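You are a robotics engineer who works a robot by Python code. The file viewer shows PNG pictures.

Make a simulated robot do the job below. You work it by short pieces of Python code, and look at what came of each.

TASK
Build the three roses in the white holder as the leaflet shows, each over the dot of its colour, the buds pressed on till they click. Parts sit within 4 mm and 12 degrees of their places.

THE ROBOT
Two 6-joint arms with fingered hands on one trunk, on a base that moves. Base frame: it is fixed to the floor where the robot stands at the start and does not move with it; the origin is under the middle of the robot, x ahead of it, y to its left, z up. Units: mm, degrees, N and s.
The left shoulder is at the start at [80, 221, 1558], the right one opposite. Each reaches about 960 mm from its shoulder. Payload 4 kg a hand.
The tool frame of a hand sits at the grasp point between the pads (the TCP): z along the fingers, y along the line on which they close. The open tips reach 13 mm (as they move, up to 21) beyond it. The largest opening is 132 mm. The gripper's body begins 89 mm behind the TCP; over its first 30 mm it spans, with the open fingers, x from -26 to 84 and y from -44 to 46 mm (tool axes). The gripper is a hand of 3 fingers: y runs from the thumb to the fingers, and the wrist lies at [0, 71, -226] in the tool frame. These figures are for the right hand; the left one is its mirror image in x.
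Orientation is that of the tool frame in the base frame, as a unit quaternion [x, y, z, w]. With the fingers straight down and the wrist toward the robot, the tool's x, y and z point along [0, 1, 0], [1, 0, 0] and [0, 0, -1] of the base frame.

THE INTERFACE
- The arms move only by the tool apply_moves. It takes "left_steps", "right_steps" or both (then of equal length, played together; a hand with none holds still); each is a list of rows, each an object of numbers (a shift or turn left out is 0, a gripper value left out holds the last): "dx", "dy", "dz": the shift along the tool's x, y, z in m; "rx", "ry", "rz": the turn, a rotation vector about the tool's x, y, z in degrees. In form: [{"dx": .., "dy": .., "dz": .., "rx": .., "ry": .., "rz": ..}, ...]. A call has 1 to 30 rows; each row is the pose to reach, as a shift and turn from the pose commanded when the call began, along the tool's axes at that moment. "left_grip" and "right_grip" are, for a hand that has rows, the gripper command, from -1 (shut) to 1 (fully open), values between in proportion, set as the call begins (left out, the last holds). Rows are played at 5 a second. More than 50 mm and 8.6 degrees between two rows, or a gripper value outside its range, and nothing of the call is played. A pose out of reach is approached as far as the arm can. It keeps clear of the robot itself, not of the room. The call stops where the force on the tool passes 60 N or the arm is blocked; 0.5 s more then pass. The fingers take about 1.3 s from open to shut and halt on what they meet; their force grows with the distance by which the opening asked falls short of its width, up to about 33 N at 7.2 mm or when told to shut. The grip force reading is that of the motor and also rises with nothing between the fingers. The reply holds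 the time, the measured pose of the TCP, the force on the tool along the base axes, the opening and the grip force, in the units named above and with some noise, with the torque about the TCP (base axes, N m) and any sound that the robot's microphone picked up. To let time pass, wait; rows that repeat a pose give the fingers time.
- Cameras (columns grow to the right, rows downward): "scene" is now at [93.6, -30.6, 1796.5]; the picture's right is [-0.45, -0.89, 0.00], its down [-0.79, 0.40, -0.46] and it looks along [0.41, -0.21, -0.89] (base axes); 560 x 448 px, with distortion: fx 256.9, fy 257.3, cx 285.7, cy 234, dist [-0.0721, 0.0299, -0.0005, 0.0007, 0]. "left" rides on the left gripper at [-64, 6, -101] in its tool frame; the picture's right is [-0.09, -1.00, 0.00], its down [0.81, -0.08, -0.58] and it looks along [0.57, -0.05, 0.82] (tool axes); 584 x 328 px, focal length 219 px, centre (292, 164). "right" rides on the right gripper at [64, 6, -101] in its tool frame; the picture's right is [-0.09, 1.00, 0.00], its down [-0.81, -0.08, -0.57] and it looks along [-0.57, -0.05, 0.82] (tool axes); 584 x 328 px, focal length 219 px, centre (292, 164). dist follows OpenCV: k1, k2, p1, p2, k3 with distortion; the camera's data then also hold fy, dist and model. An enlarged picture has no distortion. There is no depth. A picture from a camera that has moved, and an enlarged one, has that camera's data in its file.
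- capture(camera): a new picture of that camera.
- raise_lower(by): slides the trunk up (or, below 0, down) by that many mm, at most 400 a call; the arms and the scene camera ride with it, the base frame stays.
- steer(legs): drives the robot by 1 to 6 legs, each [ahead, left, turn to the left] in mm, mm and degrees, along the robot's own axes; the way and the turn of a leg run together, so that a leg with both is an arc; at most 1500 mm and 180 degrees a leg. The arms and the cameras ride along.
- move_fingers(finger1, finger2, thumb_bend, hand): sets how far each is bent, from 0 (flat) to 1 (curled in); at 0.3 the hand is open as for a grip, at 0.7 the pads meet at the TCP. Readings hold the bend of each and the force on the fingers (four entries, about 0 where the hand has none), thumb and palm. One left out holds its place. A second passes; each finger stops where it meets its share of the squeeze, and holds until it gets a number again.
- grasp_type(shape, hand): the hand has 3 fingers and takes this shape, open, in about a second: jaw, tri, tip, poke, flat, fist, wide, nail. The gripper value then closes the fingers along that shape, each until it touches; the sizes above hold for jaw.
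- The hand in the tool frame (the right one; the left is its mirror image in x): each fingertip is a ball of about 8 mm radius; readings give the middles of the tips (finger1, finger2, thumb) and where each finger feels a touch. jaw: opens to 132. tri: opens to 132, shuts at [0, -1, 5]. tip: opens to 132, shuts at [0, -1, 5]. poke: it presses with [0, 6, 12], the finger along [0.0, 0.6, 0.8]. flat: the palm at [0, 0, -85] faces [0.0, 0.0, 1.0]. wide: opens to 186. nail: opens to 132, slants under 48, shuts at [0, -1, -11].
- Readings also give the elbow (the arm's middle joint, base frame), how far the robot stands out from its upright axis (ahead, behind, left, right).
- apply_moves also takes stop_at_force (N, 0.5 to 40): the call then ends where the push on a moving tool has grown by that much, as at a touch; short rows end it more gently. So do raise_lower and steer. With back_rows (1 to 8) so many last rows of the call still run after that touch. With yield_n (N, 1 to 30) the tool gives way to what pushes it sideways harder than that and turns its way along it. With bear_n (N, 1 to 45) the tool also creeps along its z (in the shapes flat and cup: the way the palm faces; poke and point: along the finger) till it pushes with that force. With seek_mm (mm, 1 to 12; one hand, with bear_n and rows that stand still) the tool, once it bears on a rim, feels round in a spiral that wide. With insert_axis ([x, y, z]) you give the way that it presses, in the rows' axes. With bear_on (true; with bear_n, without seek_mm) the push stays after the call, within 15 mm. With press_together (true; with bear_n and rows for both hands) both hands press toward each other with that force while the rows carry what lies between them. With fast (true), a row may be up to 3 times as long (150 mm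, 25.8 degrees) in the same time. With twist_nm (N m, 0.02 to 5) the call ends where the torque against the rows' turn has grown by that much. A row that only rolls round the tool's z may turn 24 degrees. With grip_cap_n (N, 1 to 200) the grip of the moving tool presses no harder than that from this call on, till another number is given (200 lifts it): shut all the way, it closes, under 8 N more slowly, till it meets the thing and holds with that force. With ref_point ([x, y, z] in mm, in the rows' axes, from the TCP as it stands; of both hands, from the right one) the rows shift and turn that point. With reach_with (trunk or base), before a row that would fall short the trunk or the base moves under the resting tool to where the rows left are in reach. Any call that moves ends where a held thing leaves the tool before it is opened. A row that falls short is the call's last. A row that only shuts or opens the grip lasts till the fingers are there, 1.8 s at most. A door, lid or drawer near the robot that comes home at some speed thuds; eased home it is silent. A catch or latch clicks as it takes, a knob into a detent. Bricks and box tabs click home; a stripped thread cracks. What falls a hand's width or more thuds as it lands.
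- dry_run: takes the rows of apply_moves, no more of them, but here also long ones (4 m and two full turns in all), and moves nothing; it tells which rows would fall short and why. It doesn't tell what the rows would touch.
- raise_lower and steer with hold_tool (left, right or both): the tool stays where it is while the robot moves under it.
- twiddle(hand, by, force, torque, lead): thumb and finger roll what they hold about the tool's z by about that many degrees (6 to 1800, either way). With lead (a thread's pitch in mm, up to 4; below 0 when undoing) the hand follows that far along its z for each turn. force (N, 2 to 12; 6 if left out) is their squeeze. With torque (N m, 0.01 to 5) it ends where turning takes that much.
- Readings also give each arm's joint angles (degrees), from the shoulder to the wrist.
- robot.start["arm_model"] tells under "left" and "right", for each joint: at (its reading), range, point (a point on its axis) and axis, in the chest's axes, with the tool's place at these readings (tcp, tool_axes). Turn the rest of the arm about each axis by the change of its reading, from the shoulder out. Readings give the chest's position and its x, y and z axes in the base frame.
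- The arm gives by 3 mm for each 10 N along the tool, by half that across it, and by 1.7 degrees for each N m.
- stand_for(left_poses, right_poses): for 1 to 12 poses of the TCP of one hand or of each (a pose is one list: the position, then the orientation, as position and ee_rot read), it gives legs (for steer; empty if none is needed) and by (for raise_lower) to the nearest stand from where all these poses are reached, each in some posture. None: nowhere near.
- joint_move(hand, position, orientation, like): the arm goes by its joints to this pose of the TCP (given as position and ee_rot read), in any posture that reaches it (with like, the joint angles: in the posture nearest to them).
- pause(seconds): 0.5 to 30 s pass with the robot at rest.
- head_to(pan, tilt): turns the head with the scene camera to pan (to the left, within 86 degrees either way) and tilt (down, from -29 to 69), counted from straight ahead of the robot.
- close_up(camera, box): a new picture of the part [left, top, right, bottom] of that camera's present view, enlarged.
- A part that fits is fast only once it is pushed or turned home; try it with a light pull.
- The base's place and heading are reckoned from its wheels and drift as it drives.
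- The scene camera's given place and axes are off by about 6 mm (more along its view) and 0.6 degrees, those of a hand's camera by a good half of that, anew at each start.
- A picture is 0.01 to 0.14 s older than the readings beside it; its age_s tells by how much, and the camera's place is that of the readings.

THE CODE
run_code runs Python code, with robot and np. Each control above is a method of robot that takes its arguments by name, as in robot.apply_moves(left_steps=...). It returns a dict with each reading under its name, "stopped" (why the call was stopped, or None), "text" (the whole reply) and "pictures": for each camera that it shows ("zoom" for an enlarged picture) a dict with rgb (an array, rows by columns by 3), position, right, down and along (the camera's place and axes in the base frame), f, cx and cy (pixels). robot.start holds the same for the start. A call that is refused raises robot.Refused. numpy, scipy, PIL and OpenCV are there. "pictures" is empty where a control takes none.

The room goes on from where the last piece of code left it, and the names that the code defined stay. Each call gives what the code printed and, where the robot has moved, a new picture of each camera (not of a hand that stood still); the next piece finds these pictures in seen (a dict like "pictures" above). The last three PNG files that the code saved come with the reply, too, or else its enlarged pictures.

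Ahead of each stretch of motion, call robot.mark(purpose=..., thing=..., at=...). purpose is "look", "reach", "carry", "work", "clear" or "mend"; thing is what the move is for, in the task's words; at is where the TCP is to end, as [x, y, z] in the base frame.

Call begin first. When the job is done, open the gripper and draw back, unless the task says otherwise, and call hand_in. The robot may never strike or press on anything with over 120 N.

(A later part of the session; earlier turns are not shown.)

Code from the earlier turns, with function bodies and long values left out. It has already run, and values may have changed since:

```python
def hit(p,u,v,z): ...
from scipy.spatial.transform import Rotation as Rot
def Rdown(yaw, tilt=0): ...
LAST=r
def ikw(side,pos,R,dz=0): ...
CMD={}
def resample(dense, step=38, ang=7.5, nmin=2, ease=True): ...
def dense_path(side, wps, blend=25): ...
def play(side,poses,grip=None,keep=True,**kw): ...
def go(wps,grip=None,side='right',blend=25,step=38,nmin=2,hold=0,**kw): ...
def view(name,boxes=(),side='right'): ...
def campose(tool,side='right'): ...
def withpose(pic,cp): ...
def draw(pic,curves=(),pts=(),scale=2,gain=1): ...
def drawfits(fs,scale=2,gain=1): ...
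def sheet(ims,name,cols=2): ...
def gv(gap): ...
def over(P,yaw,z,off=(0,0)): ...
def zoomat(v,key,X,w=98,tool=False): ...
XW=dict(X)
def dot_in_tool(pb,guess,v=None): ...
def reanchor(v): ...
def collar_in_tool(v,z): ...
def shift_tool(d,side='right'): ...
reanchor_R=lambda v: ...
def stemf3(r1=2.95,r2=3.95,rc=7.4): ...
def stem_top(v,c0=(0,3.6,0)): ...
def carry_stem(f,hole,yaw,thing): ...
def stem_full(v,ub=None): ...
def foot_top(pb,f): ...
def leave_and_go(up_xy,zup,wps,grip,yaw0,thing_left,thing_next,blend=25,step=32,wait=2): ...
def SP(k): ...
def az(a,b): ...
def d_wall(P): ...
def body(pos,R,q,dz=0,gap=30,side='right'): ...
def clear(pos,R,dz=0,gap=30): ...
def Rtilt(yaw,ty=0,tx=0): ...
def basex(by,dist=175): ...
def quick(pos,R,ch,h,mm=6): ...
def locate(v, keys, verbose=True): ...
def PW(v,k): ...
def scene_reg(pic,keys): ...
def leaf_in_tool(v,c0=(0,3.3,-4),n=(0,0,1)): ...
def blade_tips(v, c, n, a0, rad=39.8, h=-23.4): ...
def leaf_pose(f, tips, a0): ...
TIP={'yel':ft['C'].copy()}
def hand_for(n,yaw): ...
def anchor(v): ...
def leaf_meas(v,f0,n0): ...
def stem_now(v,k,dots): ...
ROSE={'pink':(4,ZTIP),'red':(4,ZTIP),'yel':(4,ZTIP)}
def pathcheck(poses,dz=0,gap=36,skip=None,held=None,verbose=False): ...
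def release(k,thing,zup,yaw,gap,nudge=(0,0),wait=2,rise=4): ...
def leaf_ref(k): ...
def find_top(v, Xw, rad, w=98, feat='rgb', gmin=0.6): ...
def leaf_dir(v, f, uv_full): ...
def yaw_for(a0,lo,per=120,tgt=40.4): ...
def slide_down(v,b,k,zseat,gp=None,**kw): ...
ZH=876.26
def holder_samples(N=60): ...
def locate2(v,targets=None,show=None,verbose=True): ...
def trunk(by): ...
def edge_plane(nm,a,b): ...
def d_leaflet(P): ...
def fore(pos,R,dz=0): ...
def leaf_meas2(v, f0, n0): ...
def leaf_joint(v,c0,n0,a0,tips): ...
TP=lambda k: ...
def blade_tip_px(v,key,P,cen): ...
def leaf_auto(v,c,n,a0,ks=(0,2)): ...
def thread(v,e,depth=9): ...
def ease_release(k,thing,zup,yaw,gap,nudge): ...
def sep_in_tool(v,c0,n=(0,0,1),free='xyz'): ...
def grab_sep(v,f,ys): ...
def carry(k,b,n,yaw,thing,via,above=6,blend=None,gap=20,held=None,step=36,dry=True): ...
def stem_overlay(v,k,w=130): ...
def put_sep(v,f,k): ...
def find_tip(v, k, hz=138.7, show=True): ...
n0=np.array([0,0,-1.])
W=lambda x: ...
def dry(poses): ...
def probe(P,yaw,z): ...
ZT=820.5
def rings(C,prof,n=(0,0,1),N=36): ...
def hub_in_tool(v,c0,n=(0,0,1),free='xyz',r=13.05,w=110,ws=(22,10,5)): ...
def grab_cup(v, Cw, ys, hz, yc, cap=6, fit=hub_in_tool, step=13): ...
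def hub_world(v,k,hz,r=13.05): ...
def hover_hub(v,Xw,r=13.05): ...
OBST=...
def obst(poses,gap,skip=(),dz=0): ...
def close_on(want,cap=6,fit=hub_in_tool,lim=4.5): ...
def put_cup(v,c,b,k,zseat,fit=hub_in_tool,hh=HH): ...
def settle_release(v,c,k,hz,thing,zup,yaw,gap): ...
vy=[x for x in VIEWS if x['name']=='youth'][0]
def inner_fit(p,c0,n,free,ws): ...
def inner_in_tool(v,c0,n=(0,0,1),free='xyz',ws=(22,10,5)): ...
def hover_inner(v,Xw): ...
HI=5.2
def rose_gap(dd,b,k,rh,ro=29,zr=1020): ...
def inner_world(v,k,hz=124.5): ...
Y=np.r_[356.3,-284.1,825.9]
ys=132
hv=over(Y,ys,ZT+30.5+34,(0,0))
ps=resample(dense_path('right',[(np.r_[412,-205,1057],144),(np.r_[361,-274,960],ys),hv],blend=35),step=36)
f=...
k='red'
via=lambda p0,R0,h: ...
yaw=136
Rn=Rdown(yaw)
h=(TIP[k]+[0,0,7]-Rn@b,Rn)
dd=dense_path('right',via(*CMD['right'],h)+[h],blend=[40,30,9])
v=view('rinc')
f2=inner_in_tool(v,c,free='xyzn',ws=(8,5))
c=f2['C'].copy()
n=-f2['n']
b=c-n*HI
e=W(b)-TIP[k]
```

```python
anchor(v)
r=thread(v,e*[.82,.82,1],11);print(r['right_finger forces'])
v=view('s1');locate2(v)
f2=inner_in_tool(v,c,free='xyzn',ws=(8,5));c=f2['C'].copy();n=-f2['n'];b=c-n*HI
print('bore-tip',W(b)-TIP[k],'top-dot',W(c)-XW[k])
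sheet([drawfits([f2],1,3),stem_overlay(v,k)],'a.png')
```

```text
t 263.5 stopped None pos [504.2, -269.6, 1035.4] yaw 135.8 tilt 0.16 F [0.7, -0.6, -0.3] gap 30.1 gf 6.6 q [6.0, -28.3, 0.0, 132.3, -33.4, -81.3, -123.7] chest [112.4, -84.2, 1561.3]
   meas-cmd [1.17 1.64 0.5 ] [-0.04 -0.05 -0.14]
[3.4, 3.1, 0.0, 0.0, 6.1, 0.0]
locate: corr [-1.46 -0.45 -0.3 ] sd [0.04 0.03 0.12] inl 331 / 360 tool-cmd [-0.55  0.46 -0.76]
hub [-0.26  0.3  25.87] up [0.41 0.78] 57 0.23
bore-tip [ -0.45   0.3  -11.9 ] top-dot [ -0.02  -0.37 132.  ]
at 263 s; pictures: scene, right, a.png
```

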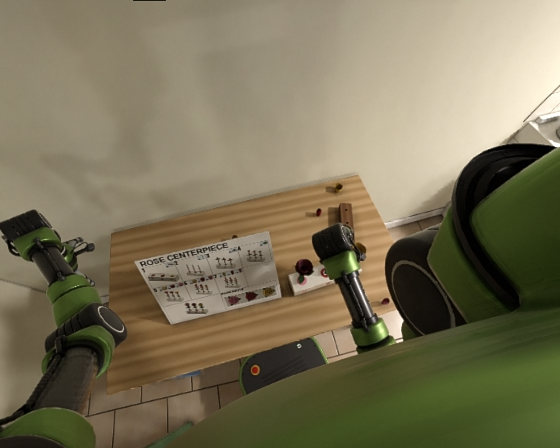

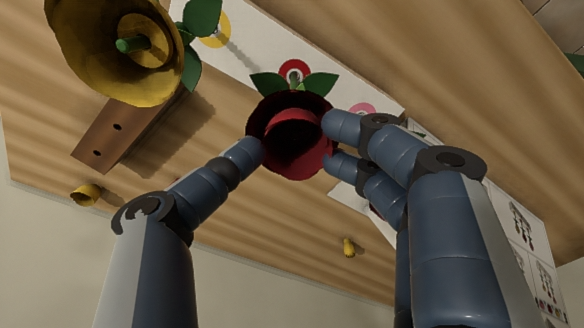

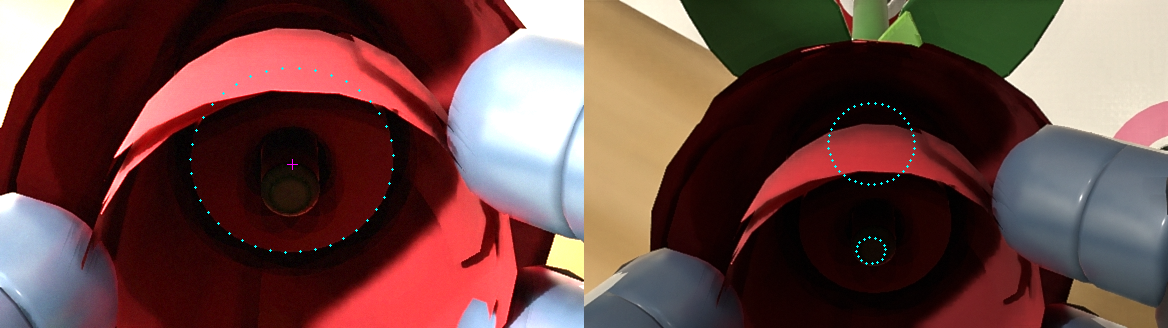

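```python
r=settle_release(v,c,k,131.5,'red inner petals',1060,134,42)
v=view('s3');locate2(v)
t_,im=find_tip(v,'red')
if t_ is not None: TIP['red']=t_
fh=inner_world(v,'red')
t_y,im2=find_tip(v,'yel')
sheet([im,drawfits([fh],1,2.5),im2],'a.png',3)
anchor(v);ROSE['red']=(26,1028.)
Y=np.r_[910.8,-418.2,825.9]
for dz in (-110,-120,-130,-140,-150):
    print(dz,[(yaw,clear(*over(Y,yaw,852),dz,50)[0:1]+clear(*over(Y,yaw,852),dz,50)[3:], None if ikw('right',*over(Y,yaw,852),dz)[0] is None else round(ikw('right',*over(Y,yaw,852),dz)[0][3])) for yaw in (115,120,125,130,135,140)])
```

```text
settle [ 0.02  0.37 -0.5 ]
t 264.1 stopped None pos [504.4, -269.5, 1035.4] yaw 135.8 tilt 0.16 F [-0.7, -0.3, 0.0] gap 29.5 gf 1.9 q [6.0, -28.3, 0.0, 132.3, -33.4, -81.2, -123.7] chest [112.5, -84.2, 1561.3]
   meas-cmd [1.35 1.41 0.95] [-0.04 -0.05 -0.14]
{'j': 11, 'leaflet': 155, 'wall': 391, 'rose': 17}
t 266.4 stopped None pos [504.9, -269.1, 1058.4] yaw 134.0 tilt 0.00 F [-0.3, -0.2, 0.7] gap 43.4 gf 0.1 q [5.5, -27.1, 0.0, 135.9, -34.0, -86.5, -124.7] chest [112.7, -84.1, 1561.3]
   meas-cmd [ 2.37  0.92 -1.6 ] [0.   0.   0.05]
locate: corr [-0.4  -0.9   0.32] sd [0.04 0.03 0.11] inl 336 / 418 tool-cmd [ 0.67 -0.35 -0.67]
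red tip [  0.85  -0.58 138.7 ] score 4.0 37 44
red inner hub [  0.79  -0.12 124.67] tilt [0.41 0.23] 63
yel tip [  0.3   -0.55 138.7 ] score 3.9 27 34
-110 [(115, (-99, -99, ''), None), (120, (-99, -99, ''), None), (125, (-99, -99, ''), None), (130, (17, 11, 'palm'), 19), (135, (23, 9, 'thumb'), 25), (140, (27, 5, 'thumb'), 29)]
-120 [(115, (-99, -99, ''), None), (120, (-99, -99, ''), None), (125, (20, 11, 'palm'), 22), (130, (26, 11, 'palm'), 28), (135, (29, 9, 'thumb'), 31), (140, (32, 5, 'thumb'), 34)]
-130 [(115, (-99, -99, ''), None), (120, (22, 11, 'palm'), 24), (125, (27, 11, 'palm'), 29), (130, (31, 11, 'palm'), 33), (135, (33, 9, 'thumb'), 35), (140, (35, 5, 'thumb'), 38)]
-140 [(115, (23, 11, 'palm'), 25), (120, (28, 11, 'palm'), 30), (125, (32, 11, 'palm'), 34), (130, (35, 11, 'palm'), 37), (135, (37, 9, 'thumb'), 39), (140, (33, 5, 'thumb'), 41)]
-150 [(115, (28, 11, 'palm'), 30), (120, (32, 11, 'palm'), 34), (125, (35, 11, 'palm'), 37), (130, (38, 11, 'palm'), 40), (135, (39, 9, 'thumb'), 42), (140, (32, 5, 'thumb'), 44)]
at 266 s; pictures: scene, right, a.png
```

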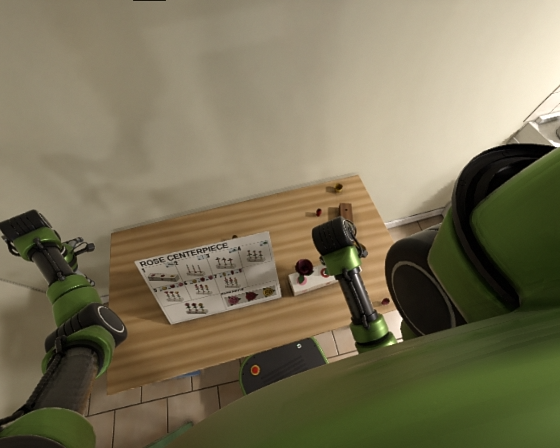

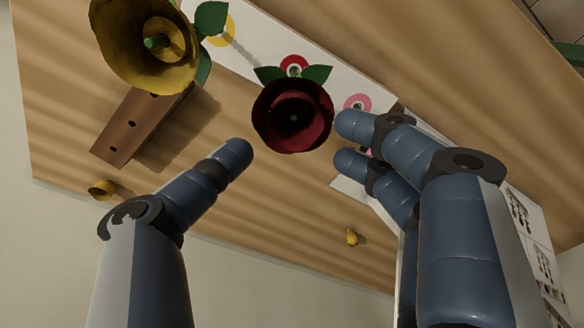

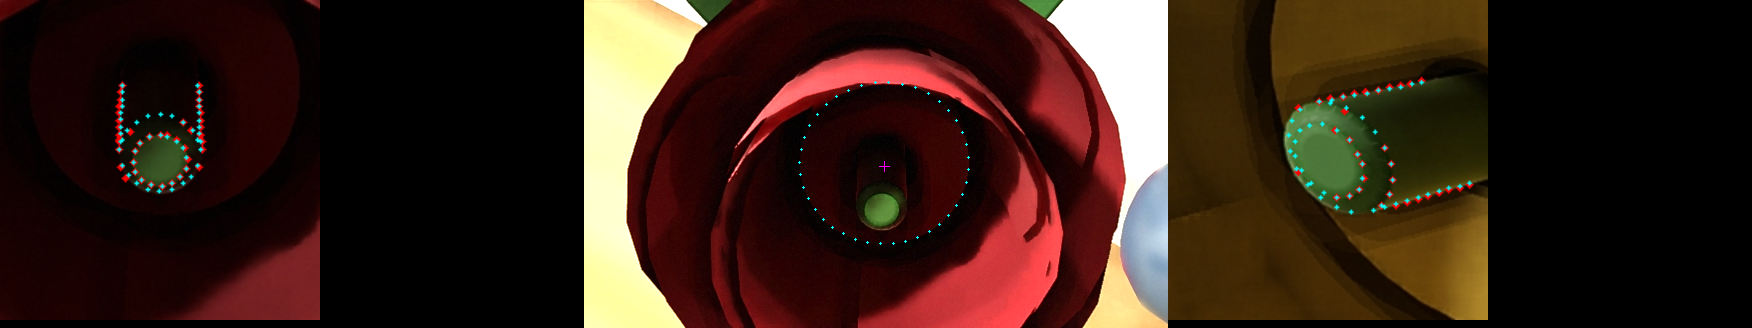

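```python
pf=withpose(vy['full'],campose(vy['tool']))
for uv in ((0,96),(130,134),(250,172),(380,213)):
    X=hit(pf,*uv,ZT);print(X.round(1),d_wall(X))
ys=124;DZ=-132
hv=over(Y,ys,ZT+30.5+34-DZ,(0,0))
ps=resample(dense_path('right',[(np.r_[620,-300,1060],130),(np.r_[860,-405,1045],ys),hv],blend=[60,40]),step=42)
print(pathcheck(ps,gap=50,verbose=True),dry(ps))
print(pathcheck([over(Y,ys,885),over(Y,ys,852)],dz=DZ,gap=50,verbose=True))
print(LAST['left_position'],LAST['left_fingertips'])
```

```text
[ 987.2 -517.   820.5] [-1.73]
[ 971.9 -430.4  820.5] [0.82]
[ 957.5 -330.2  820.5] [0.5]
[ 937.  -189.5  820.5] [0.27]
[ 525. -276. 1059.] 133 [   9.  -23.    0.  133.  -33.  -87. -127.] 14 155 371 17
[ 565. -286. 1060.] 132 [  12.  -16.    0.  129.  -32.  -87. -130.] 18 152 334 18
[ 605. -298. 1059.] 131 [  15.  -10.    0.  123.  -31.  -87. -132.] 24 154 297 40
[ 644. -311. 1058.] 129 [  18.   -4.    0.  117.  -31.  -86. -133.] 29 168 260 70
[ 682. -327. 1056.] 128 [  20.    2.    0.  111.  -30.  -85. -134.] 30 191 225 105
[ 719. -343. 1054.] 128 [  22.    7.    0.  103.  -30.  -83. -134.] 32 207 190 115
[ 757. -360. 1051.] 127 [  24.   13.    0.   95.  -29.  -81. -134.] 34 200 155 120
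[ 795. -376. 1049.] 126 [  26.   19.    0.   87.  -29.  -78. -133.] 37 201 120 129
[ 832. -393. 1047.] 125 [  27.   25.    0.   76.  -30.  -74. -131.] 41 210 85 146
[ 870. -407. 1038.] 124 [  28.   33.    0.   63.  -31.  -69. -128.] 44 225 50 169
[ 898. -415. 1024.] 124 [  28.   39.    0.   50.  -32.  -63. -124.] 48 241 23 195
[ 911. -418. 1017.] 124 [  28.   43.    0.   42.  -33.  -59. -122.] 40 251 11 208
{'j': 14, 'leaflet': 152, 'wall': 11, 'rose': 17} every row is in reach
[ 911. -418.  885.] 124 [  28.   43.    0.   42.  -33.  -59. -122.] 40 191 11 90
[ 911. -418.  852.] 124 [  28.   46.    0.   29.  -37.  -52. -116.] 27 197 11 99
{'j': 27, 'leaflet': 191, 'wall': 11, 'rose': 90}
[588.9, 539.5, 1037.9] [[-12.0, 74.3, 5.2], [11.7, 73.7, 4.6], [0.2, -75.0, 3.4]]
at 266 s; pictures: scene
```

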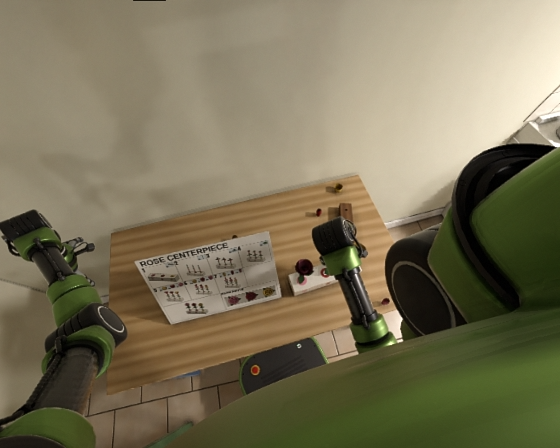

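```python
robot.mark(purpose='reach',thing='yellow inner petals',at=[911,-418,852])
r=play('right',ps,grip=gv(50),grip_cap_n=6)
assert r['stopped'] is None
r=trunk(DZ)
v=view('yinh');f=hover_inner(v,Y)
sheet([drawfits([f],1,1.6)],'b.png',1)
```

```text
t 269.4 stopped None pos [913.2, -418.3, 1016.0] yaw 124.1 tilt 0.46 F [0.8, -0.2, 0.1] gap 51.4 gf 0.1 q [28.5, 41.9, 0.0, 43.7, -32.3, -60.3, -122.9] chest [114.4, -84.0, 1562.3]
   meas-cmd [ 2.4 -0.1 -1. ] [0.44 0.13 0.08]
t 271.8 stopped None pos [913.1, -418.6, 883.9] yaw 124.1 tilt 0.46 F [-0.4, 0.4, -0.6] gap 51.4 gf 0.0 q [28.5, 42.0, 0.0, 43.4, -32.4, -60.1, -122.8] chest [114.2, -84.4, 1429.8]
   meas-cmd [ 2.3 -0.4 -1.1] left [589.8, 538.7, 907.8] [-683.0, 157.0]
hub at [ 909.47 -417.69  826.33] off [-1.33  0.51  0.43] 63 0.24
at 272 s; pictures: scene, right, left, b.png
```

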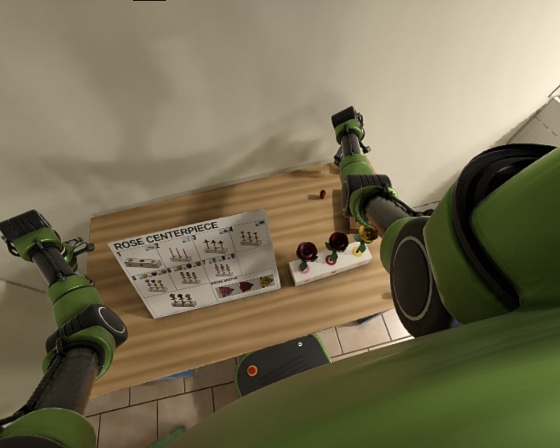

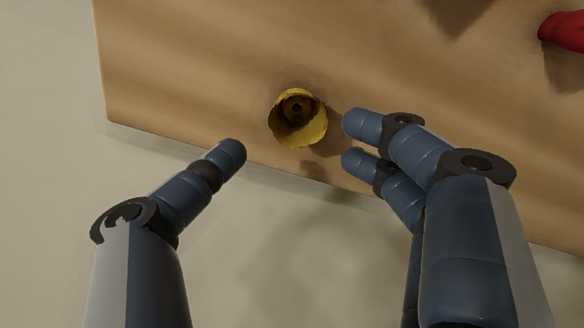

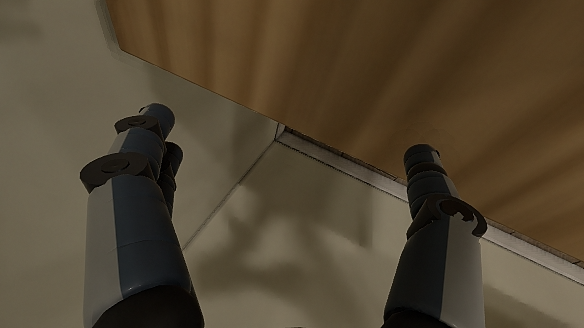

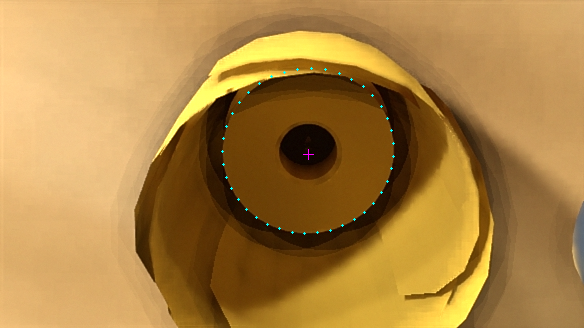

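```python
Cw=f['C'].copy();anchor(v)
r=go([over(Cw,ys,Cw[2]+26.)],step=13)
v,f=close_on([0,0,25.5],fit=inner_in_tool)
```

```text
t 273.9 stopped None pos [909.3, -416.5, 852.8] yaw 124.1 tilt 0.11 F [0.7, -0.7, -0.5] gap 51.4 gf 0.1 q [28.1, 43.7, 0.0, 35.0, -35.4, -54.7, -117.9] chest [114.4, -84.3, 1429.8]
   meas-cmd [-0.17  1.19  0.47] [-0.03  0.11  0.08]
hub [ 0.75 -0.28 27.11] up [-0. -0.] 58 0.23
d [ 0.75 -0.28  1.61] [0.7, -0.7, -0.5]
t 275.5 stopped None pos [909.4, -418.4, 851.6] yaw 124.1 tilt 0.23 F [-0.8, 0.8, 0.5] gap 33.6 gf 5.1 q [28.2, 43.7, 0.0, 34.9, -35.5, -54.6, -117.9] chest [114.5, -84.4, 1429.8]
   meas-cmd [ 0.33 -0.15  0.64] [-0.07  0.22  0.08]
[2.1, 1.7, 0.1, 0.0, 3.7, 0.1] [[8.4, 18.1, 4.1], [-9.1, 18.4, 3.1], [-0.2, -18.5, 2.9]] [[12.2, 24.5, 5.1], [-12.0, 23.7, 4.6], [-1.0, -26.0, 3.9]]
hub [-0.15  0.41 24.94] up [0.6  1.76] 58 0.25
at 276 s; pictures: scene, right, a.png
```

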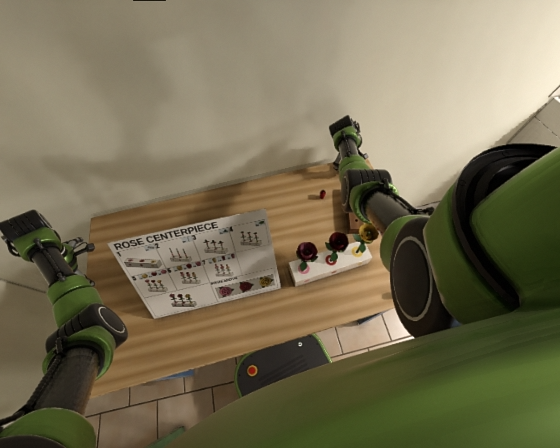

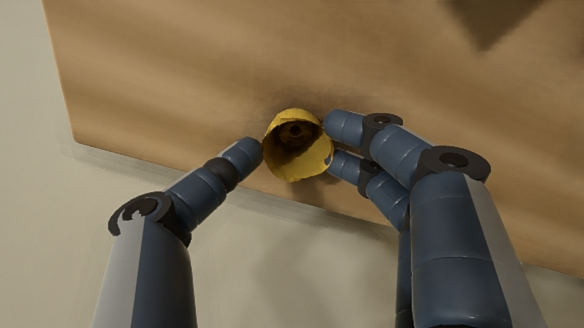

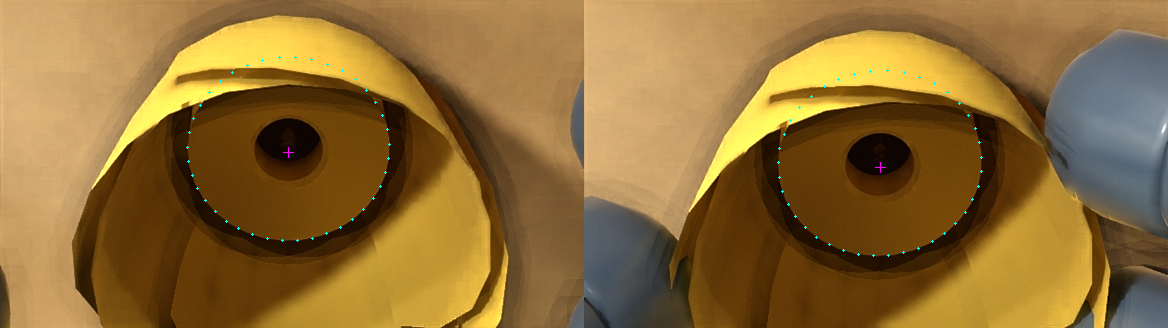

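```python
c=f['C'].copy();n=-f['n'];b=c-n*HI;k='yel';reanchor(v);VY=v
YB=np.r_[708,64,ZT]
print('cur chest',LAST['chest position'])
res=[]
for dzt in (0,-20,-40,-60,-80,-100,-120):
    dz=dzt+132
    for yaw in range(60,141,10):
        g=over(YB,yaw,ZT+35);q,m=ikw('right',*g,dz)
        if q is None or m<2: continue
        print(dzt,yaw,q.round(),clear(*g,dz,40),fore(*g,dz))
```

```text
cur chest [114.5, -84.4, 1429.8]
-20 140 [-24.  36.   0.  29. -44. -67. -78.] (27, -6, 'fore', 136, 'thumb') (29, 'axis 35 at 94', 'green 35')
-40 120 [-24.  43.   0.  20. -40. -77. -62.] (18, 8, 'fore', 142, 'palm') (20, 'axis 50 at 109', 'green 32')
-40 130 [-24.  36.   0.  32. -42. -76. -73.] (30, -8, 'fore', 142, 'palm') (32, 'axis 34 at 109', 'green 23')
-40 140 [-24.  32.   0.  40. -42. -72. -83.] (38, -18, 'fore', 136, 'thumb') (40, 'axis 24 at 99', 'green 24')
-60 110 [-23.  42.   0.  24. -37. -86. -58.] (22, 5, 'fore', 142, 'palm') (24, 'axis 47 at 129', 'green 18')
-60 120 [-24.  37.   0.  34. -39. -84. -68.] (31, -9, 'fore', 142, 'palm') (34, 'axis 32 at 124', 'green 11')
-60 130 [-24.  33.   0.  41. -41. -80. -77.] (35, -18, 'fore', 142, 'palm') (41, 'axis 22 at 114', 'green 12')
-60 140 [-24.  30.   0.  47. -41. -76. -86.] (39, -27, 'fore', 136, 'thumb') (47, 'axis 15 at 104', 'green 17')
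-80 100 [-23.  43.   0.  28. -33. -94. -53.] (21, 2, 'fore', 134, 'wrist') (28, 'axis 44 at 144', 'green 7')
-80 110 [-23.  38.   0.  36. -36. -92. -62.] (23, -11, 'fore', 142, 'palm') (36, 'axis 30 at 139', 'green 0')
-80 120 [-24.  35.   0.  43. -39. -89. -71.] (26, -22, 'fore', 142, 'palm') (43, 'axis 20 at 129', 'green 1')
-80 130 [-24.  31.   0.  48. -40. -84. -80.] (31, -25, 'fore', 142, 'palm') (48, 'axis 13 at 114', 'green 6')
-80 140 [-24.  28.   0.  53. -41. -79. -89.] (36, -34, 'fore', 136, 'thumb') (53, 'axis 7 at 104', 'green 13')
-100 80 [ -21.   48.    0.   21.  -25. -101.  -37.] (14, 15, 'fore', 109, 'wrist') (21, 'axis 56 at 169', 'green 14')
-100 90 [ -22.   43.    0.   31.  -29. -101.  -47.] (14, -2, 'fore', 121, 'wrist') (31, 'axis 39 at 164', 'green -2')
-100 100 [-23.  39.   0.  38. -34. -99. -56.] (16, -15, 'fore', 134, 'wrist') (38, 'axis 27 at 154', 'green -10')
-100 110 [-23.  36.   0.  44. -37. -96. -65.] (19, -22, 'fore', 142, 'palm') (44, 'axis 18 at 144', 'green -11')
-100 120 [-24.  33.   0.  49. -39. -92. -74.] (23, -32, 'fore', 142, 'palm') (49, 'axis 10 at 129', 'green -6')
-100 130 [-24.  30.   0.  54. -40. -87. -83.] (28, -32, 'fore', 142, 'palm') (54, 'axis 5 at 119', 'green 1')
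-100 140 [-24.  27.   0.  58. -40. -82. -92.] (33, -39, 'fore', 136, 'thumb') (58, 'axis 3 at 104', 'green 8')
-120 60 [ -19.   50.    0.   21.  -14. -108.  -21.] (7, 14, 'elbow', 88, 'wrist') (21, 'axis 58 at 193', 'green 16')
-120 70 [ -20.   46.    0.   28.  -20. -109.  -31.] (6, 3, 'fore', 98, 'wrist') (28, 'axis 44 at 188', 'green 2')
-120 80 [ -21.   43.    0.   34.  -25. -108.  -40.] (7, -9, 'fore', 109, 'wrist') (34, 'axis 33 at 179', 'green -9')
-120 90 [ -22.   40.    0.   39.  -30. -106.  -50.] (9, -18, 'fore', 121, 'wrist') (39, 'axis 22 at 169', 'green -19')
-120 100 [ -23.   37.    0.   44.  -34. -103.  -59.] (12, -28, 'fore', 134, 'wrist') (44, 'axis 14 at 159', 'green -23')
-120 110 [ -23.   35.    0.   49.  -37. -100.  -68.] (15, -31, 'fore', 142, 'palm') (49, 'axis 7 at 144', 'green -18')
-120 120 [-24.  32.   0.  54. -39. -95. -77.] (20, -39, 'fore', 142, 'palm') (54, 'axis 3 at 134', 'green -11')
-120 130 [-24.  29.   0.  58. -40. -90. -86.] (25, -35, 'fore', 142, 'palm') (58, 'axis 3 at 119', 'green -4')
-120 140 [-24.  27.   0.  62. -40. -85. -94.] (30, -36, 'fore', 136, 'thumb') (62, 'axis 3 at 109', 'green 3')
at 276 s; pictures: none, as the robot has not moved
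```

```python
def Rt(yaw,tx,ty): return Rdown(yaw)@Rot.from_rotvec(np.radians([tx,ty,0])).as_matrix()
out=[]
for tx,ty in [(0,0),(0,10),(0,-10),(0,15),(0,-15),(0,20),(0,-20),(8,0),(-8,0),(12,0),(-12,0),(8,10),(8,-10),(-8,10),(-8,-10)]:
    best=None
    for dzt in range(20,-141,-10):
        for yaw in list(range(40,200,10))+list(range(200,330,10)):
            R=Rt(yaw,tx,ty);p=YB+[0,0,30]-R@[0,0,5];q,m=ikw('right',p,R,dzt+132)
            if q is None or m<7 or q[3]<25: continue
            cl=clear(p,R,dzt+132,40)
            if best is None or cl[1]>best[0]: best=(cl[1],dzt,yaw,q.round(),cl)
    print(tx,ty,best)
```

```text
0 0 (21, -60, 320, array([-10.,  41.,   0.,  28.,  37., -86.,  61.]), (26, 21, 'fore', 85, 'wrist'))
0 10 (16, 0, 310, array([ -9.,  35.,   0.,  27.,  45., -69.,  55.]), (25, 16, 'fore', 118, 'cam'))
0 -10 (22, -30, 270, array([ -8.,  38.,   0.,  27.,  46., -60.,  99.]), (25, 22, 'fore', 73, 'cam'))
0 15 (13, 0, 320, array([ -8.,  34.,   0.,  27.,  45., -73.,  43.]), (25, 13, 'fore', 129, 'wrist'))
0 -15 (16, -40, 260, array([ -7.,  37.,   0.,  29.,  47., -60., 110.]), (27, 16, 'fore', 69, 'cam'))
0 20 (6, 10, 320, array([ -7.,  31.,   0.,  29.,  48., -70.,  38.]), (27, 6, 'fore', 141, 'cam'))
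0 -20 (20, -60, 260, array([ -6.,  41.,   0.,  25.,  49., -64., 111.]), (23, 20, 'fore', 61, 'cam'))
8 0 (20, -40, 300, array([ -6.,  38.,   0.,  26.,  50., -76.,  68.]), (24, 20, 'fore', 88, 'cam'))
-8 0 (27, -20, 300, array([-13.,  38.,   0.,  27.,  35., -67.,  78.]), (25, 27, 'fore', 100, 'cam'))
12 0 (19, -50, 300, array([ -5.,  38.,   0.,  27.,  53., -79.,  66.]), (25, 19, 'fore', 85, 'cam'))
-12 0 (24, -10, 280, array([-15.,  37.,   0.,  26.,  31., -55.,  98.]), (24, 24, 'fore', 91, 'cam'))
8 10 (17, -20, 310, array([ -6.,  36.,   0.,  26.,  51., -76.,  52.]), (24, 17, 'fore', 109, 'cam'))
8 -10 (19, -70, 290, array([ -6.,  41.,   0.,  25.,  50., -78.,  83.]), (23, 19, 'fore', 68, 'cam'))
-8 10 (14, 10, 310, array([-12.,  32.,   0.,  30.,  37., -64.,  61.]), (28, 14, 'fore', 127, 'cam'))
-8 -10 (27, -30, 260, array([-11.,  39.,   0.,  26.,  37., -55., 115.]), (24, 27, 'fore', 72, 'cam'))
at 276 s; pictures: none, as the robot has not moved
```

```python
for tx,ty in [(0,0),(0,10),(0,-10),(0,20),(0,-20),(8,0),(-8,0),(15,0),(-15,0),(8,10),(8,-10),(-8,10),(-8,-10)]:
    best=None
    for dzt in range(20,-141,-10):
        for yaw in list(range(40,200,5)):
            R=Rt(yaw,tx,ty);p=YB+[0,0,30]-R@[0,0,5];q,m=ikw('right',p,R,dzt+132)
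            if q is None or m<5 or q[3]<23: continue
            cl=clear(p,R,dzt+132,40)
            if best is None or cl[1]>best[0]: best=(cl[1],dzt,yaw,q.round(),cl,fore(p,R,dzt+132))
    print(tx,ty,best)
print()
for dzt in (-20,-30,-40,-50,-60,-70,-80):
    for yaw in range(280,351,10):
        g=over(YB,yaw,ZT+35);q,m=ikw('right',*g,dzt+132)
        if q is None or q[3]<22 or q[3]>36: continue
        print(dzt,yaw,q.round(),clear(*g,dzt+132,40),fore(*g,dzt+132))
print()
for kk in ('yel','red','pink'):
  for dzt in (0,-30,-60):
    print(kk,dzt,[(yaw,round(min(ikw('right',*over(XW[kk],yaw,z),dzt+132)[1] for z in (1035,1072)))) for yaw in range(230,341,10)])
```

```text
0 0 (8, -90, 90, array([-22.,  45.,   0.,  24., -29., -98., -45.]), (17, 8, 'fore', 121, 'wrist'), (24, 'axis 50 at 159', 'green 10'))
0 10 (3, -120, 110, array([-22.,  48.,   0.,  24., -34., -96., -68.]), (19, 3, 'fore', 107, 'wrist'), (24, 'axis 45 at 179', 'green 3'))
0 -10 (1, -60, 85, array([-25.,  43.,   0.,  23., -32., -93., -31.]), (21, 1, 'fore', 154, 'wrist'), (23, 'axis 42 at 124', 'green 19'))
0 20 (-13, -140, 140, array([-25.,  49.,   0.,  25., -42., -89., -96.]), (23, -13, 'fore', 105, 'palm'), (25, 'axis 29 at 174', 'green -13'))
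0 -20 (-13, -100, 60, array([ -26.,   45.,    0.,   25.,  -25., -106.,   -5.]), (9, -13, 'fore', 146, 'fingers'), (25, 'axis 28 at 139', 'green -2'))
8 0 (-10, -90, 110, array([-26.,  44.,   0.,  24., -42., -93., -57.]), (22, -10, 'fore', 145, 'palm'), (24, 'axis 32 at 134', 'green 4'))
-8 0 (25, -70, 50, array([-18.,  45.,   0.,  24.,  -7., -99., -12.]), (16, 25, 'fore', 103, 'wrist'), (24, 'axis 66 at 164', 'green 25'))
15 0 (-30, -130, 110, array([ -28.,   44.,    0.,   29.,  -48., -102.,  -60.]), (13, -30, 'fore', 147, 'palm'), (29, 'axis 6 at 144', 'green -17'))
-15 0 (25, -10, 170, array([ -17.,   39.,    0.,   23.,  -25.,  -47., -118.]), (21, 25, 'fore', 106, 'palm'), (23, 'axis 66 at 119', 'green 41'))
8 10 (-13, -100, 130, array([-27.,  45.,   0.,  23., -47., -87., -77.]), (21, -13, 'fore', 131, 'palm'), (23, 'axis 28 at 139', 'green -1'))
8 -10 (-15, -110, 85, array([ -27.,   45.,    0.,   25.,  -36., -105.,  -33.]), (10, -15, 'fore', 146, 'wrist'), (25, 'axis 26 at 144', 'green -7'))
-8 10 (20, -90, 50, array([ -14.,   46.,    0.,   24.,   -1., -103.,  -20.]), (12, 20, 'elbow', 76, 'wrist'), (24, 'axis 66 at 193', 'green 24'))
-8 -10 (13, -70, 45, array([ -21.,   43.,    0.,   25.,  -11., -100.,    1.]), (15, 13, 'fore', 125, 'wrist'), (25, 'axis 55 at 149', 'green 17'))

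-20 290 [-10.  34.   0.  32.  44. -66.  81.] (30, 14, 'fore', 91, 'cam') (32, 'axis 56 at 149', 'green 19')
-30 300 [ -9.  37.   0.  29.  43. -72.  73.] (27, 20, 'fore', 94, 'cam') (29, 'axis 62 at 159', 'green 21')
-40 300 [ -9.  35.   0.  35.  42. -75.  76.] (33, 10, 'fore', 94, 'cam') (35, 'axis 51 at 164', 'green 11')
-40 310 [-10.  40.   0.  25.  40. -77.  66.] (23, 28, 'fore', 95, 'wrist') (25, 'axis 69 at 169', 'green 28')
-50 310 [-10.  38.   0.  32.  40. -81.  68.] (30, 15, 'fore', 95, 'wrist') (32, 'axis 57 at 174', 'green 15')
-60 320 [-10.  41.   0.  28.  37. -86.  61.] (26, 21, 'fore', 85, 'wrist') (28, 'axis 63 at 184', 'green 21')
-70 320 [-10.  39.   0.  34.  37. -89.  63.] (26, 9, 'fore', 85, 'wrist') (34, 'axis 51 at 188', 'green 9')
-70 330 [-10.  44.   0.  23.  34. -90.  53.] (21, 26, 'elbow', 76, 'wrist') (23, 'axis 70 at 188', 'green 28')
-80 330 [-10.  41.   0.  30.  34. -94.  55.] (21, 11, 'elbow', 76, 'wrist') (30, 'axis 56 at 193', 'green 14')

yel 0 [(230, 10), (240, 3), (250, -3), (260, -9), (270, -15), (280, -20), (290, -25), (300, -30), (310, -34), (320, -37), (330, -40), (340, -40)]
yel -30 [(230, 6), (240, -1), (250, -7), (260, -13), (270, -19), (280, -24), (290, -29), (300, -34), (310, -39), (320, -42), (330, -45), (340, -46)]
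yel -60 [(230, 1), (240, -5), (250, -11), (260, -16), (270, -22), (280, -28), (290, -33), (300, -38), (310, -43), (320, -47), (330, -50), (340, -51)]
red 0 [(230, 10), (240, 11), (250, 9), (260, 3), (270, -4), (280, -10), (290, -16), (300, -21), (310, -26), (320, -31), (330, -35), (340, -38)]
red -30 [(230, 6), (240, 7), (250, 5), (260, -2), (270, -8), (280, -14), (290, -20), (300, -25), (310, -30), (320, -35), (330, -39), (340, -43)]
red -60 [(230, 2), (240, 3), (250, 0), (260, -6), (270, -12), (280, -18), (290, -23), (300, -29), (310, -34), (320, -39), (330, -44), (340, -48)]
pink 0 [(230, 8), (240, 9), (250, 10), (260, 11), (270, 11), (280, 4), (290, -2), (300, -8), (310, -14), (320, -20), (330, -25), (340, -30)]
pink -30 [(230, 3), (240, 4), (250, 6), (260, 7), (270, 6), (280, 0), (290, -6), (300, -12), (310, -18), (320, -24), (330, -29), (340, -34)]
pink -60 [(230, -1), (240, 0), (250, 2), (260, 3), (270, 2), (280, -4), (290, -10), (300, -16), (310, -22), (320, -27), (330, -33), (340, -38)]
at 276 s; pictures: none, as the robot has not moved
```

```python
out=[]
for tx in (-4,-6,-8,-10,-12):
  for ty in (-5,0,5):
    best=None
    for dzt in range(-10,-111,-10):
        for yaw in range(30,181,5):
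            R=Rt(yaw,tx,ty);p=YB+[0,0,31]-R@[0,0,5];q,m=ikw('right',p,R,dzt+132)
            if q is None or m<7 or q[3]<24: continue
            cl=clear(p,R,dzt+132,40);c2=clear(p+[0,0,27],R,dzt+132,40)
            s=min(cl[1],c2[1])
            if c2[0]>=5 and (best is None or s>best[0]): best=(s,dzt,yaw,q.round(),cl,c2[:2])
    print(tx,ty,best)
for dzt in (-40,-60,-70,-80):
    print(dzt,[(yaw,round(min(ikw('right',np.r_[XW['yel'][:2],z],Rt(yaw,-8,0),dzt+132)[1] for z in (1035,1072)))) for yaw in range(70,131,10)],
      [(yaw,round(min(ikw('right',np.r_[XW['yel'][:2],z],Rt(yaw,0,0),dzt+132)[1] for z in (1035,1064)))) for yaw in range(100,121,5)])
print(Rt(90,-8,0)@np.array([[0,20,0],[0,71,-226]]).T)
```

```text
-4 -5 (12, -80, 65, array([ -21.,   44.,    0.,   26.,  -18., -102.,  -21.]), (13, 12, 'fore', 119, 'wrist'), (5, 14))
-4 0 (15, -80, 80, array([-20.,  44.,   0.,  26., -23., -98., -38.]), (17, 15, 'fore', 115, 'wrist'), (9, 16))
-4 5 (14, -90, 95, array([-20.,  45.,   0.,  25., -27., -96., -54.]), (19, 15, 'fore', 108, 'wrist'), (11, 14))
-6 -5 (18, -60, 70, array([-21.,  43.,   0.,  24., -20., -96., -25.]), (19, 18, 'fore', 128, 'wrist'), (11, 19))
-6 0 (20, -80, 60, array([ -19.,   45.,    0.,   25.,  -12., -101.,  -21.]), (14, 21, 'fore', 103, 'wrist'), (5, 20))
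-6 5 (19, -80, 95, array([-20.,  45.,   0.,  24., -25., -93., -54.]), (22, 19, 'fore', 109, 'wrist'), (14, 19))
-8 -5 (18, -70, 45, array([ -19.,   43.,    0.,   26.,   -7., -101.,   -4.]), (14, 18, 'fore', 113, 'wrist'), (5, 20))
-8 0 (23, -70, 50, array([ -18.,   44.,    0.,   25.,   -7., -100.,  -12.]), (15, 24, 'fore', 103, 'wrist'), (6, 23))
-8 5 (24, -70, 30, array([ -14.,   44.,    0.,   25.,    6., -101.,    2.]), (14, 27, 'fore', 89, 'wrist'), (5, 24))
-10 -5 (23, -60, 35, array([-19.,  43.,   0.,  24.,  -3., -98.,   5.]), (17, 23, 'fore', 114, 'wrist'), (8, 23))
-10 0 (25, -60, 30, array([-16.,  43.,   0.,  26.,   3., -98.,   6.]), (17, 25, 'fore', 104, 'wrist'), (8, 25))
-10 5 (26, -60, 35, array([-15.,  43.,   0.,  25.,   4., -98.,  -3.]), (17, 28, 'fore', 96, 'wrist'), (8, 26))
-12 -5 (24, -50, 30, array([-19.,  42.,   0.,  25.,  -0., -95.,  10.]), (20, 24, 'fore', 120, 'wrist'), (10, 25))
-12 0 (25, -40, 75, array([-18.,  41.,   0.,  25., -17., -89., -34.]), (23, 25, 'fore', 123, 'wrist'), (17, 27))
-12 5 (28, -50, 40, array([-15.,  42.,   0.,  26.,   1., -96.,  -8.]), (19, 28, 'fore', 103, 'wrist'), (10, 28))
-40 [(70, -7), (80, -2), (90, 3), (100, 8), (110, 10), (120, 9), (130, 8)] [(100, 11), (105, 10), (110, 9), (115, 9), (120, 8)]
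-60 [(70, -10), (80, -5), (90, 0), (100, 4), (110, 8), (120, 7), (130, 6)] [(100, 9), (105, 8), (110, 7), (115, 6), (120, 6)]
-70 [(70, -12), (80, -7), (90, -2), (100, 3), (110, 6), (120, 6), (130, 5)] [(100, 7), (105, 7), (110, 6), (115, 5), (120, 5)]
-80 [(70, -13), (80, -8), (90, -4), (100, 1), (110, 5), (120, 5), (130, 4)] [(100, 6), (105, 6), (110, 5), (115, 4), (120, 3)]
[[  0.     0.  ]
 [ 19.81  38.86]
 [  2.78 233.68]]
at 276 s; pictures: none, as the robot has not moved
```

```python
OBST.pop('yin',None)
robot.mark(purpose='carry',thing='yellow inner petals',at=list(TIP[k]+[0,0,37]))
r=trunk(66)
via=lambda p0,R0,h:[(p0+[-45,5,50],R0),(np.r_[620,-376,1062],114),(h[0]+[0,0,10],h[1])]
yaw=111;Rn=Rdown(yaw);h=(TIP[k]+[0,0,6]-Rn@b,Rn)
dd=dense_path('right',via(*CMD['right'],h)+[h],blend=[40,45,9]);print(rose_gap(dd,b,k,14))
r=carry(k,b,n0,yaw,'yellow inner petals',via,above=6,blend=[40,45,9],held=[(0,0,10,20),(0,0,19,16)],gap=32,step=40)
v=view('yinc');locate2(v)
f2=inner_in_tool(v,c,free='xyzn',ws=(8,5))
c=f2['C'].copy();n=-f2['n'];b=c-n*HI
e=W(b)-TIP[k];print('e',e)
sheet([drawfits([f2],1,1.8),stem_overlay(v,k)],'a.png')
```

```text
t 277.0 stopped None pos [910.0, -417.1, 918.2] yaw 124.1 tilt 0.23 F [0.2, 0.4, -0.2] gap 33.2 gf 5.6 q [28.2, 43.7, 0.0, 34.9, -35.5, -54.5, -117.9] chest [115.6, -85.1, 1496.7]
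   meas-cmd [0.71 1.   1.13] left [588.5, 538.6, 971.4] [-749.0, 91.0]
11.0
13 {'j': 7, 'leaflet': 190, 'wall': 26, 'rose': 30}
t 280.9 stopped None pos [521.4, -363.7, 1053.9] yaw 111.1 tilt 0.16 F [-0.4, 0.1, -0.3] gap 32.8 gf 6.2 q [27.2, -16.8, 0.0, 139.7, -34.8, -99.0, -131.5] chest [113.2, -84.2, 1496.5]
   meas-cmd [1.51 0.09 2.81] [-0.09 -0.13  0.09]
[2.3, 1.9, 0.1, 0.0, 4.2, 0.0] [[9.1, 17.1, 4.4], [-10.3, 17.9, 3.5], [0.3, -18.3, 2.9]] [[12.2, 24.5, 5.1], [-12.0, 23.7, 4.6], [-1.0, -26.0, 3.9]]
locate: corr [-0.35 -0.45  1.82] sd [0.03 0.04 0.08] inl 428 / 492 tool-cmd [ 0.63 -0.68  2.99]
hub [-0.54  0.25 25.01] up [-0.39  1.55] 60 0.27
e [ 0.99 -0.72  8.93]
at 281 s; pictures: scene, right, left, a.png
```

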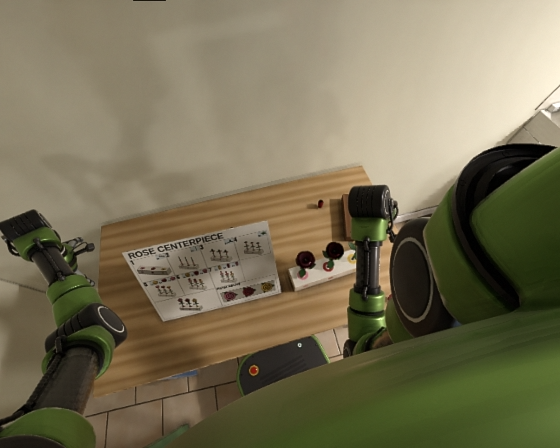

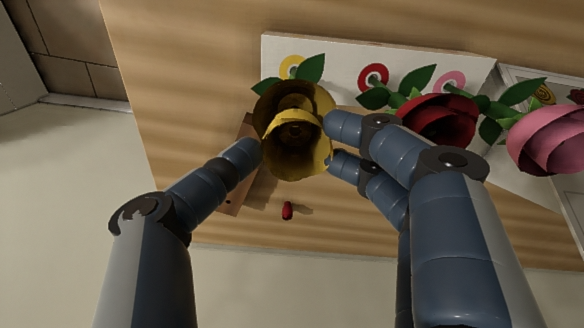

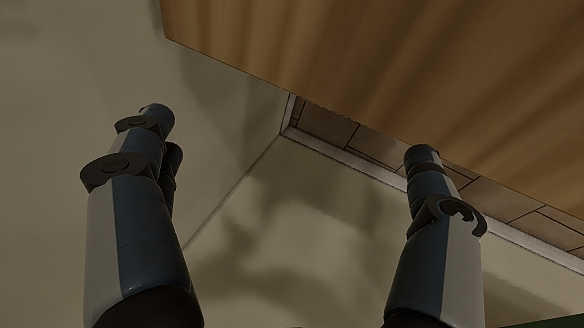

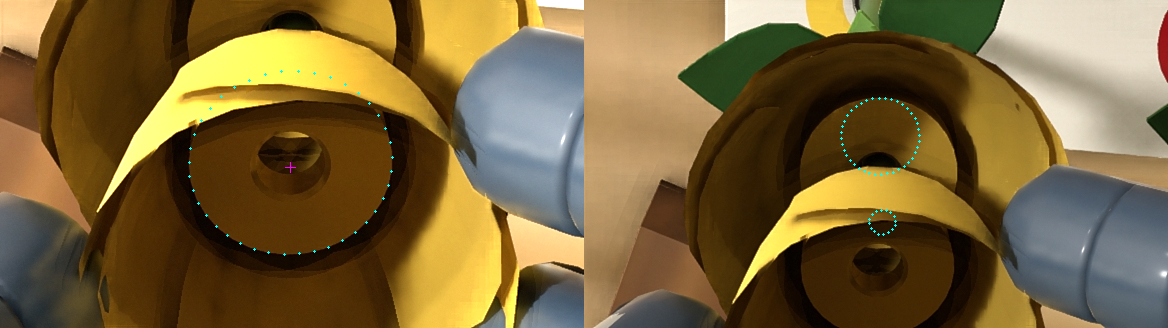

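```python
anchor(v)
r=thread(v,e*[1.3,.85,1],10);print(r['right_finger forces'])
v=view('s1');locate2(v)
f2=inner_in_tool(v,c,free='xyzn',ws=(8,5));c=f2['C'].copy();n=-f2['n'];b=c-n*HI
print('bore-tip',W(b)-TIP[k],'top-dot',W(c)-XW[k])
sheet([drawfits([f2],1,2),stem_overlay(v,k)],'a.png')
```

```text
t 283.2 stopped None pos [517.8, -361.8, 1033.2] yaw 111.1 tilt 0.16 F [-0.3, 0.2, -0.2] gap 33.0 gf 5.8 q [26.9, -19.0, 0.0, 137.4, -34.6, -95.4, -128.8] chest [113.1, -84.2, 1496.5]
   meas-cmd [-1.43  2.05 -1.96] [-0.06 -0.07  0.05]
[3.2, 1.7, 0.0, 0.0, 4.8, 0.0]
locate: corr [-1.25 -0.1  -0.74] sd [0.03 0.04 0.08] inl 383 / 447 tool-cmd [-1.97  0.81 -2.6 ]
hub [ 0.    0.17 24.75] up [0.21 0.71] 58 0.31
bore-tip [ -2.7    0.5  -12.33] top-dot [ -2.35   0.41 131.57]
at 283 s; pictures: scene, right, a.png
```

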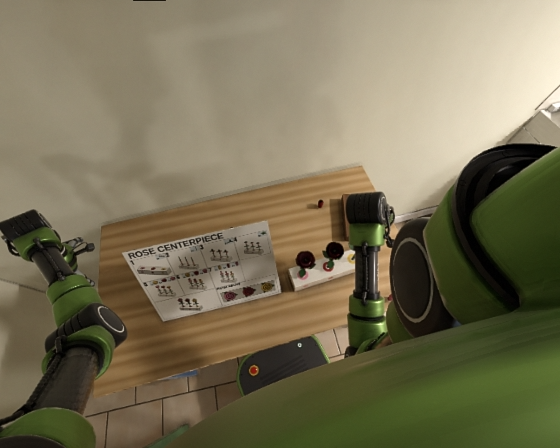

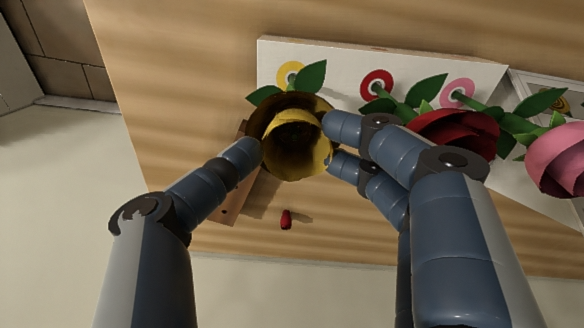

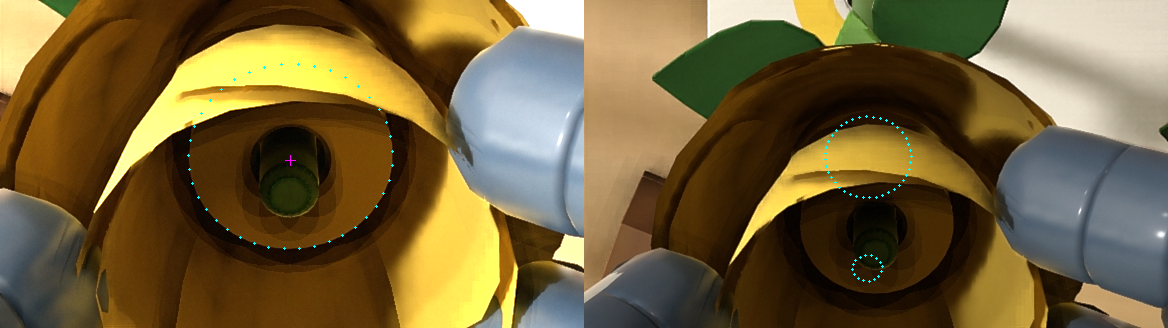

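```python
r=settle_release(v,c,k,132,'yellow inner petals',1060,109,44)
v=view('s3');locate2(v)
t_,im=find_tip(v,'yel')
if t_ is not None: TIP['yel']=t_
fh=inner_world(v,'yel')
sheet([im,drawfits([fh],1,1.6)],'a.png',2)
ROSE['yel']=(26,1028.)
# a side view of the finished cups on the red and pink stems
zoomat(v,'side',XW['pink']+[0,0,140],140);p=PW(v,'side');C=np.r_[TIP['pink'][:2],ZH]
sheet([draw(p,rings(C,[(28,142.5),(19,151)]),[],2,1.2)],'b.png',1)
```

```text
settle [ 2.35 -0.41  0.  ]
t 284.1 stopped None pos [520.1, -363.5, 1031.7] yaw 111.1 tilt 0.16 F [-0.7, 0.4, 0.8] gap 32.3 gf 1.7 q [27.0, -18.6, 0.0, 137.2, -34.6, -95.5, -128.9] chest [113.1, -84.2, 1496.5]
   meas-cmd [-1.24  0.73 -3.46] [-0.06 -0.07  0.05]
{'j': 7, 'leaflet': 220, 'wall': 391, 'rose': 11}
t 286.5 stopped None pos [521.8, -363.1, 1059.8] yaw 109.1 tilt 0.41 F [0.4, 0.3, -0.4] gap 43.6 gf 0.0 q [27.0, -15.7, 0.0, 140.3, -35.5, -101.5, -130.8] chest [113.3, -84.2, 1496.5]
   meas-cmd [ 2.21  0.24 -0.2 ] [ 0.38 -0.17  0.11]
locate: corr [0.24 0.55 1.69] sd [0.03 0.04 0.09] inl 378 / 484 tool-cmd [1.83 0.49 1.49]
yel tip [  2.32   3.1  138.7 ] score 4.0 28 42
yel inner hub [  2.19   2.31 125.51] tilt [0.88 1.24] 61
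at 287 s; pictures: scene, right, a.png, b.png
```

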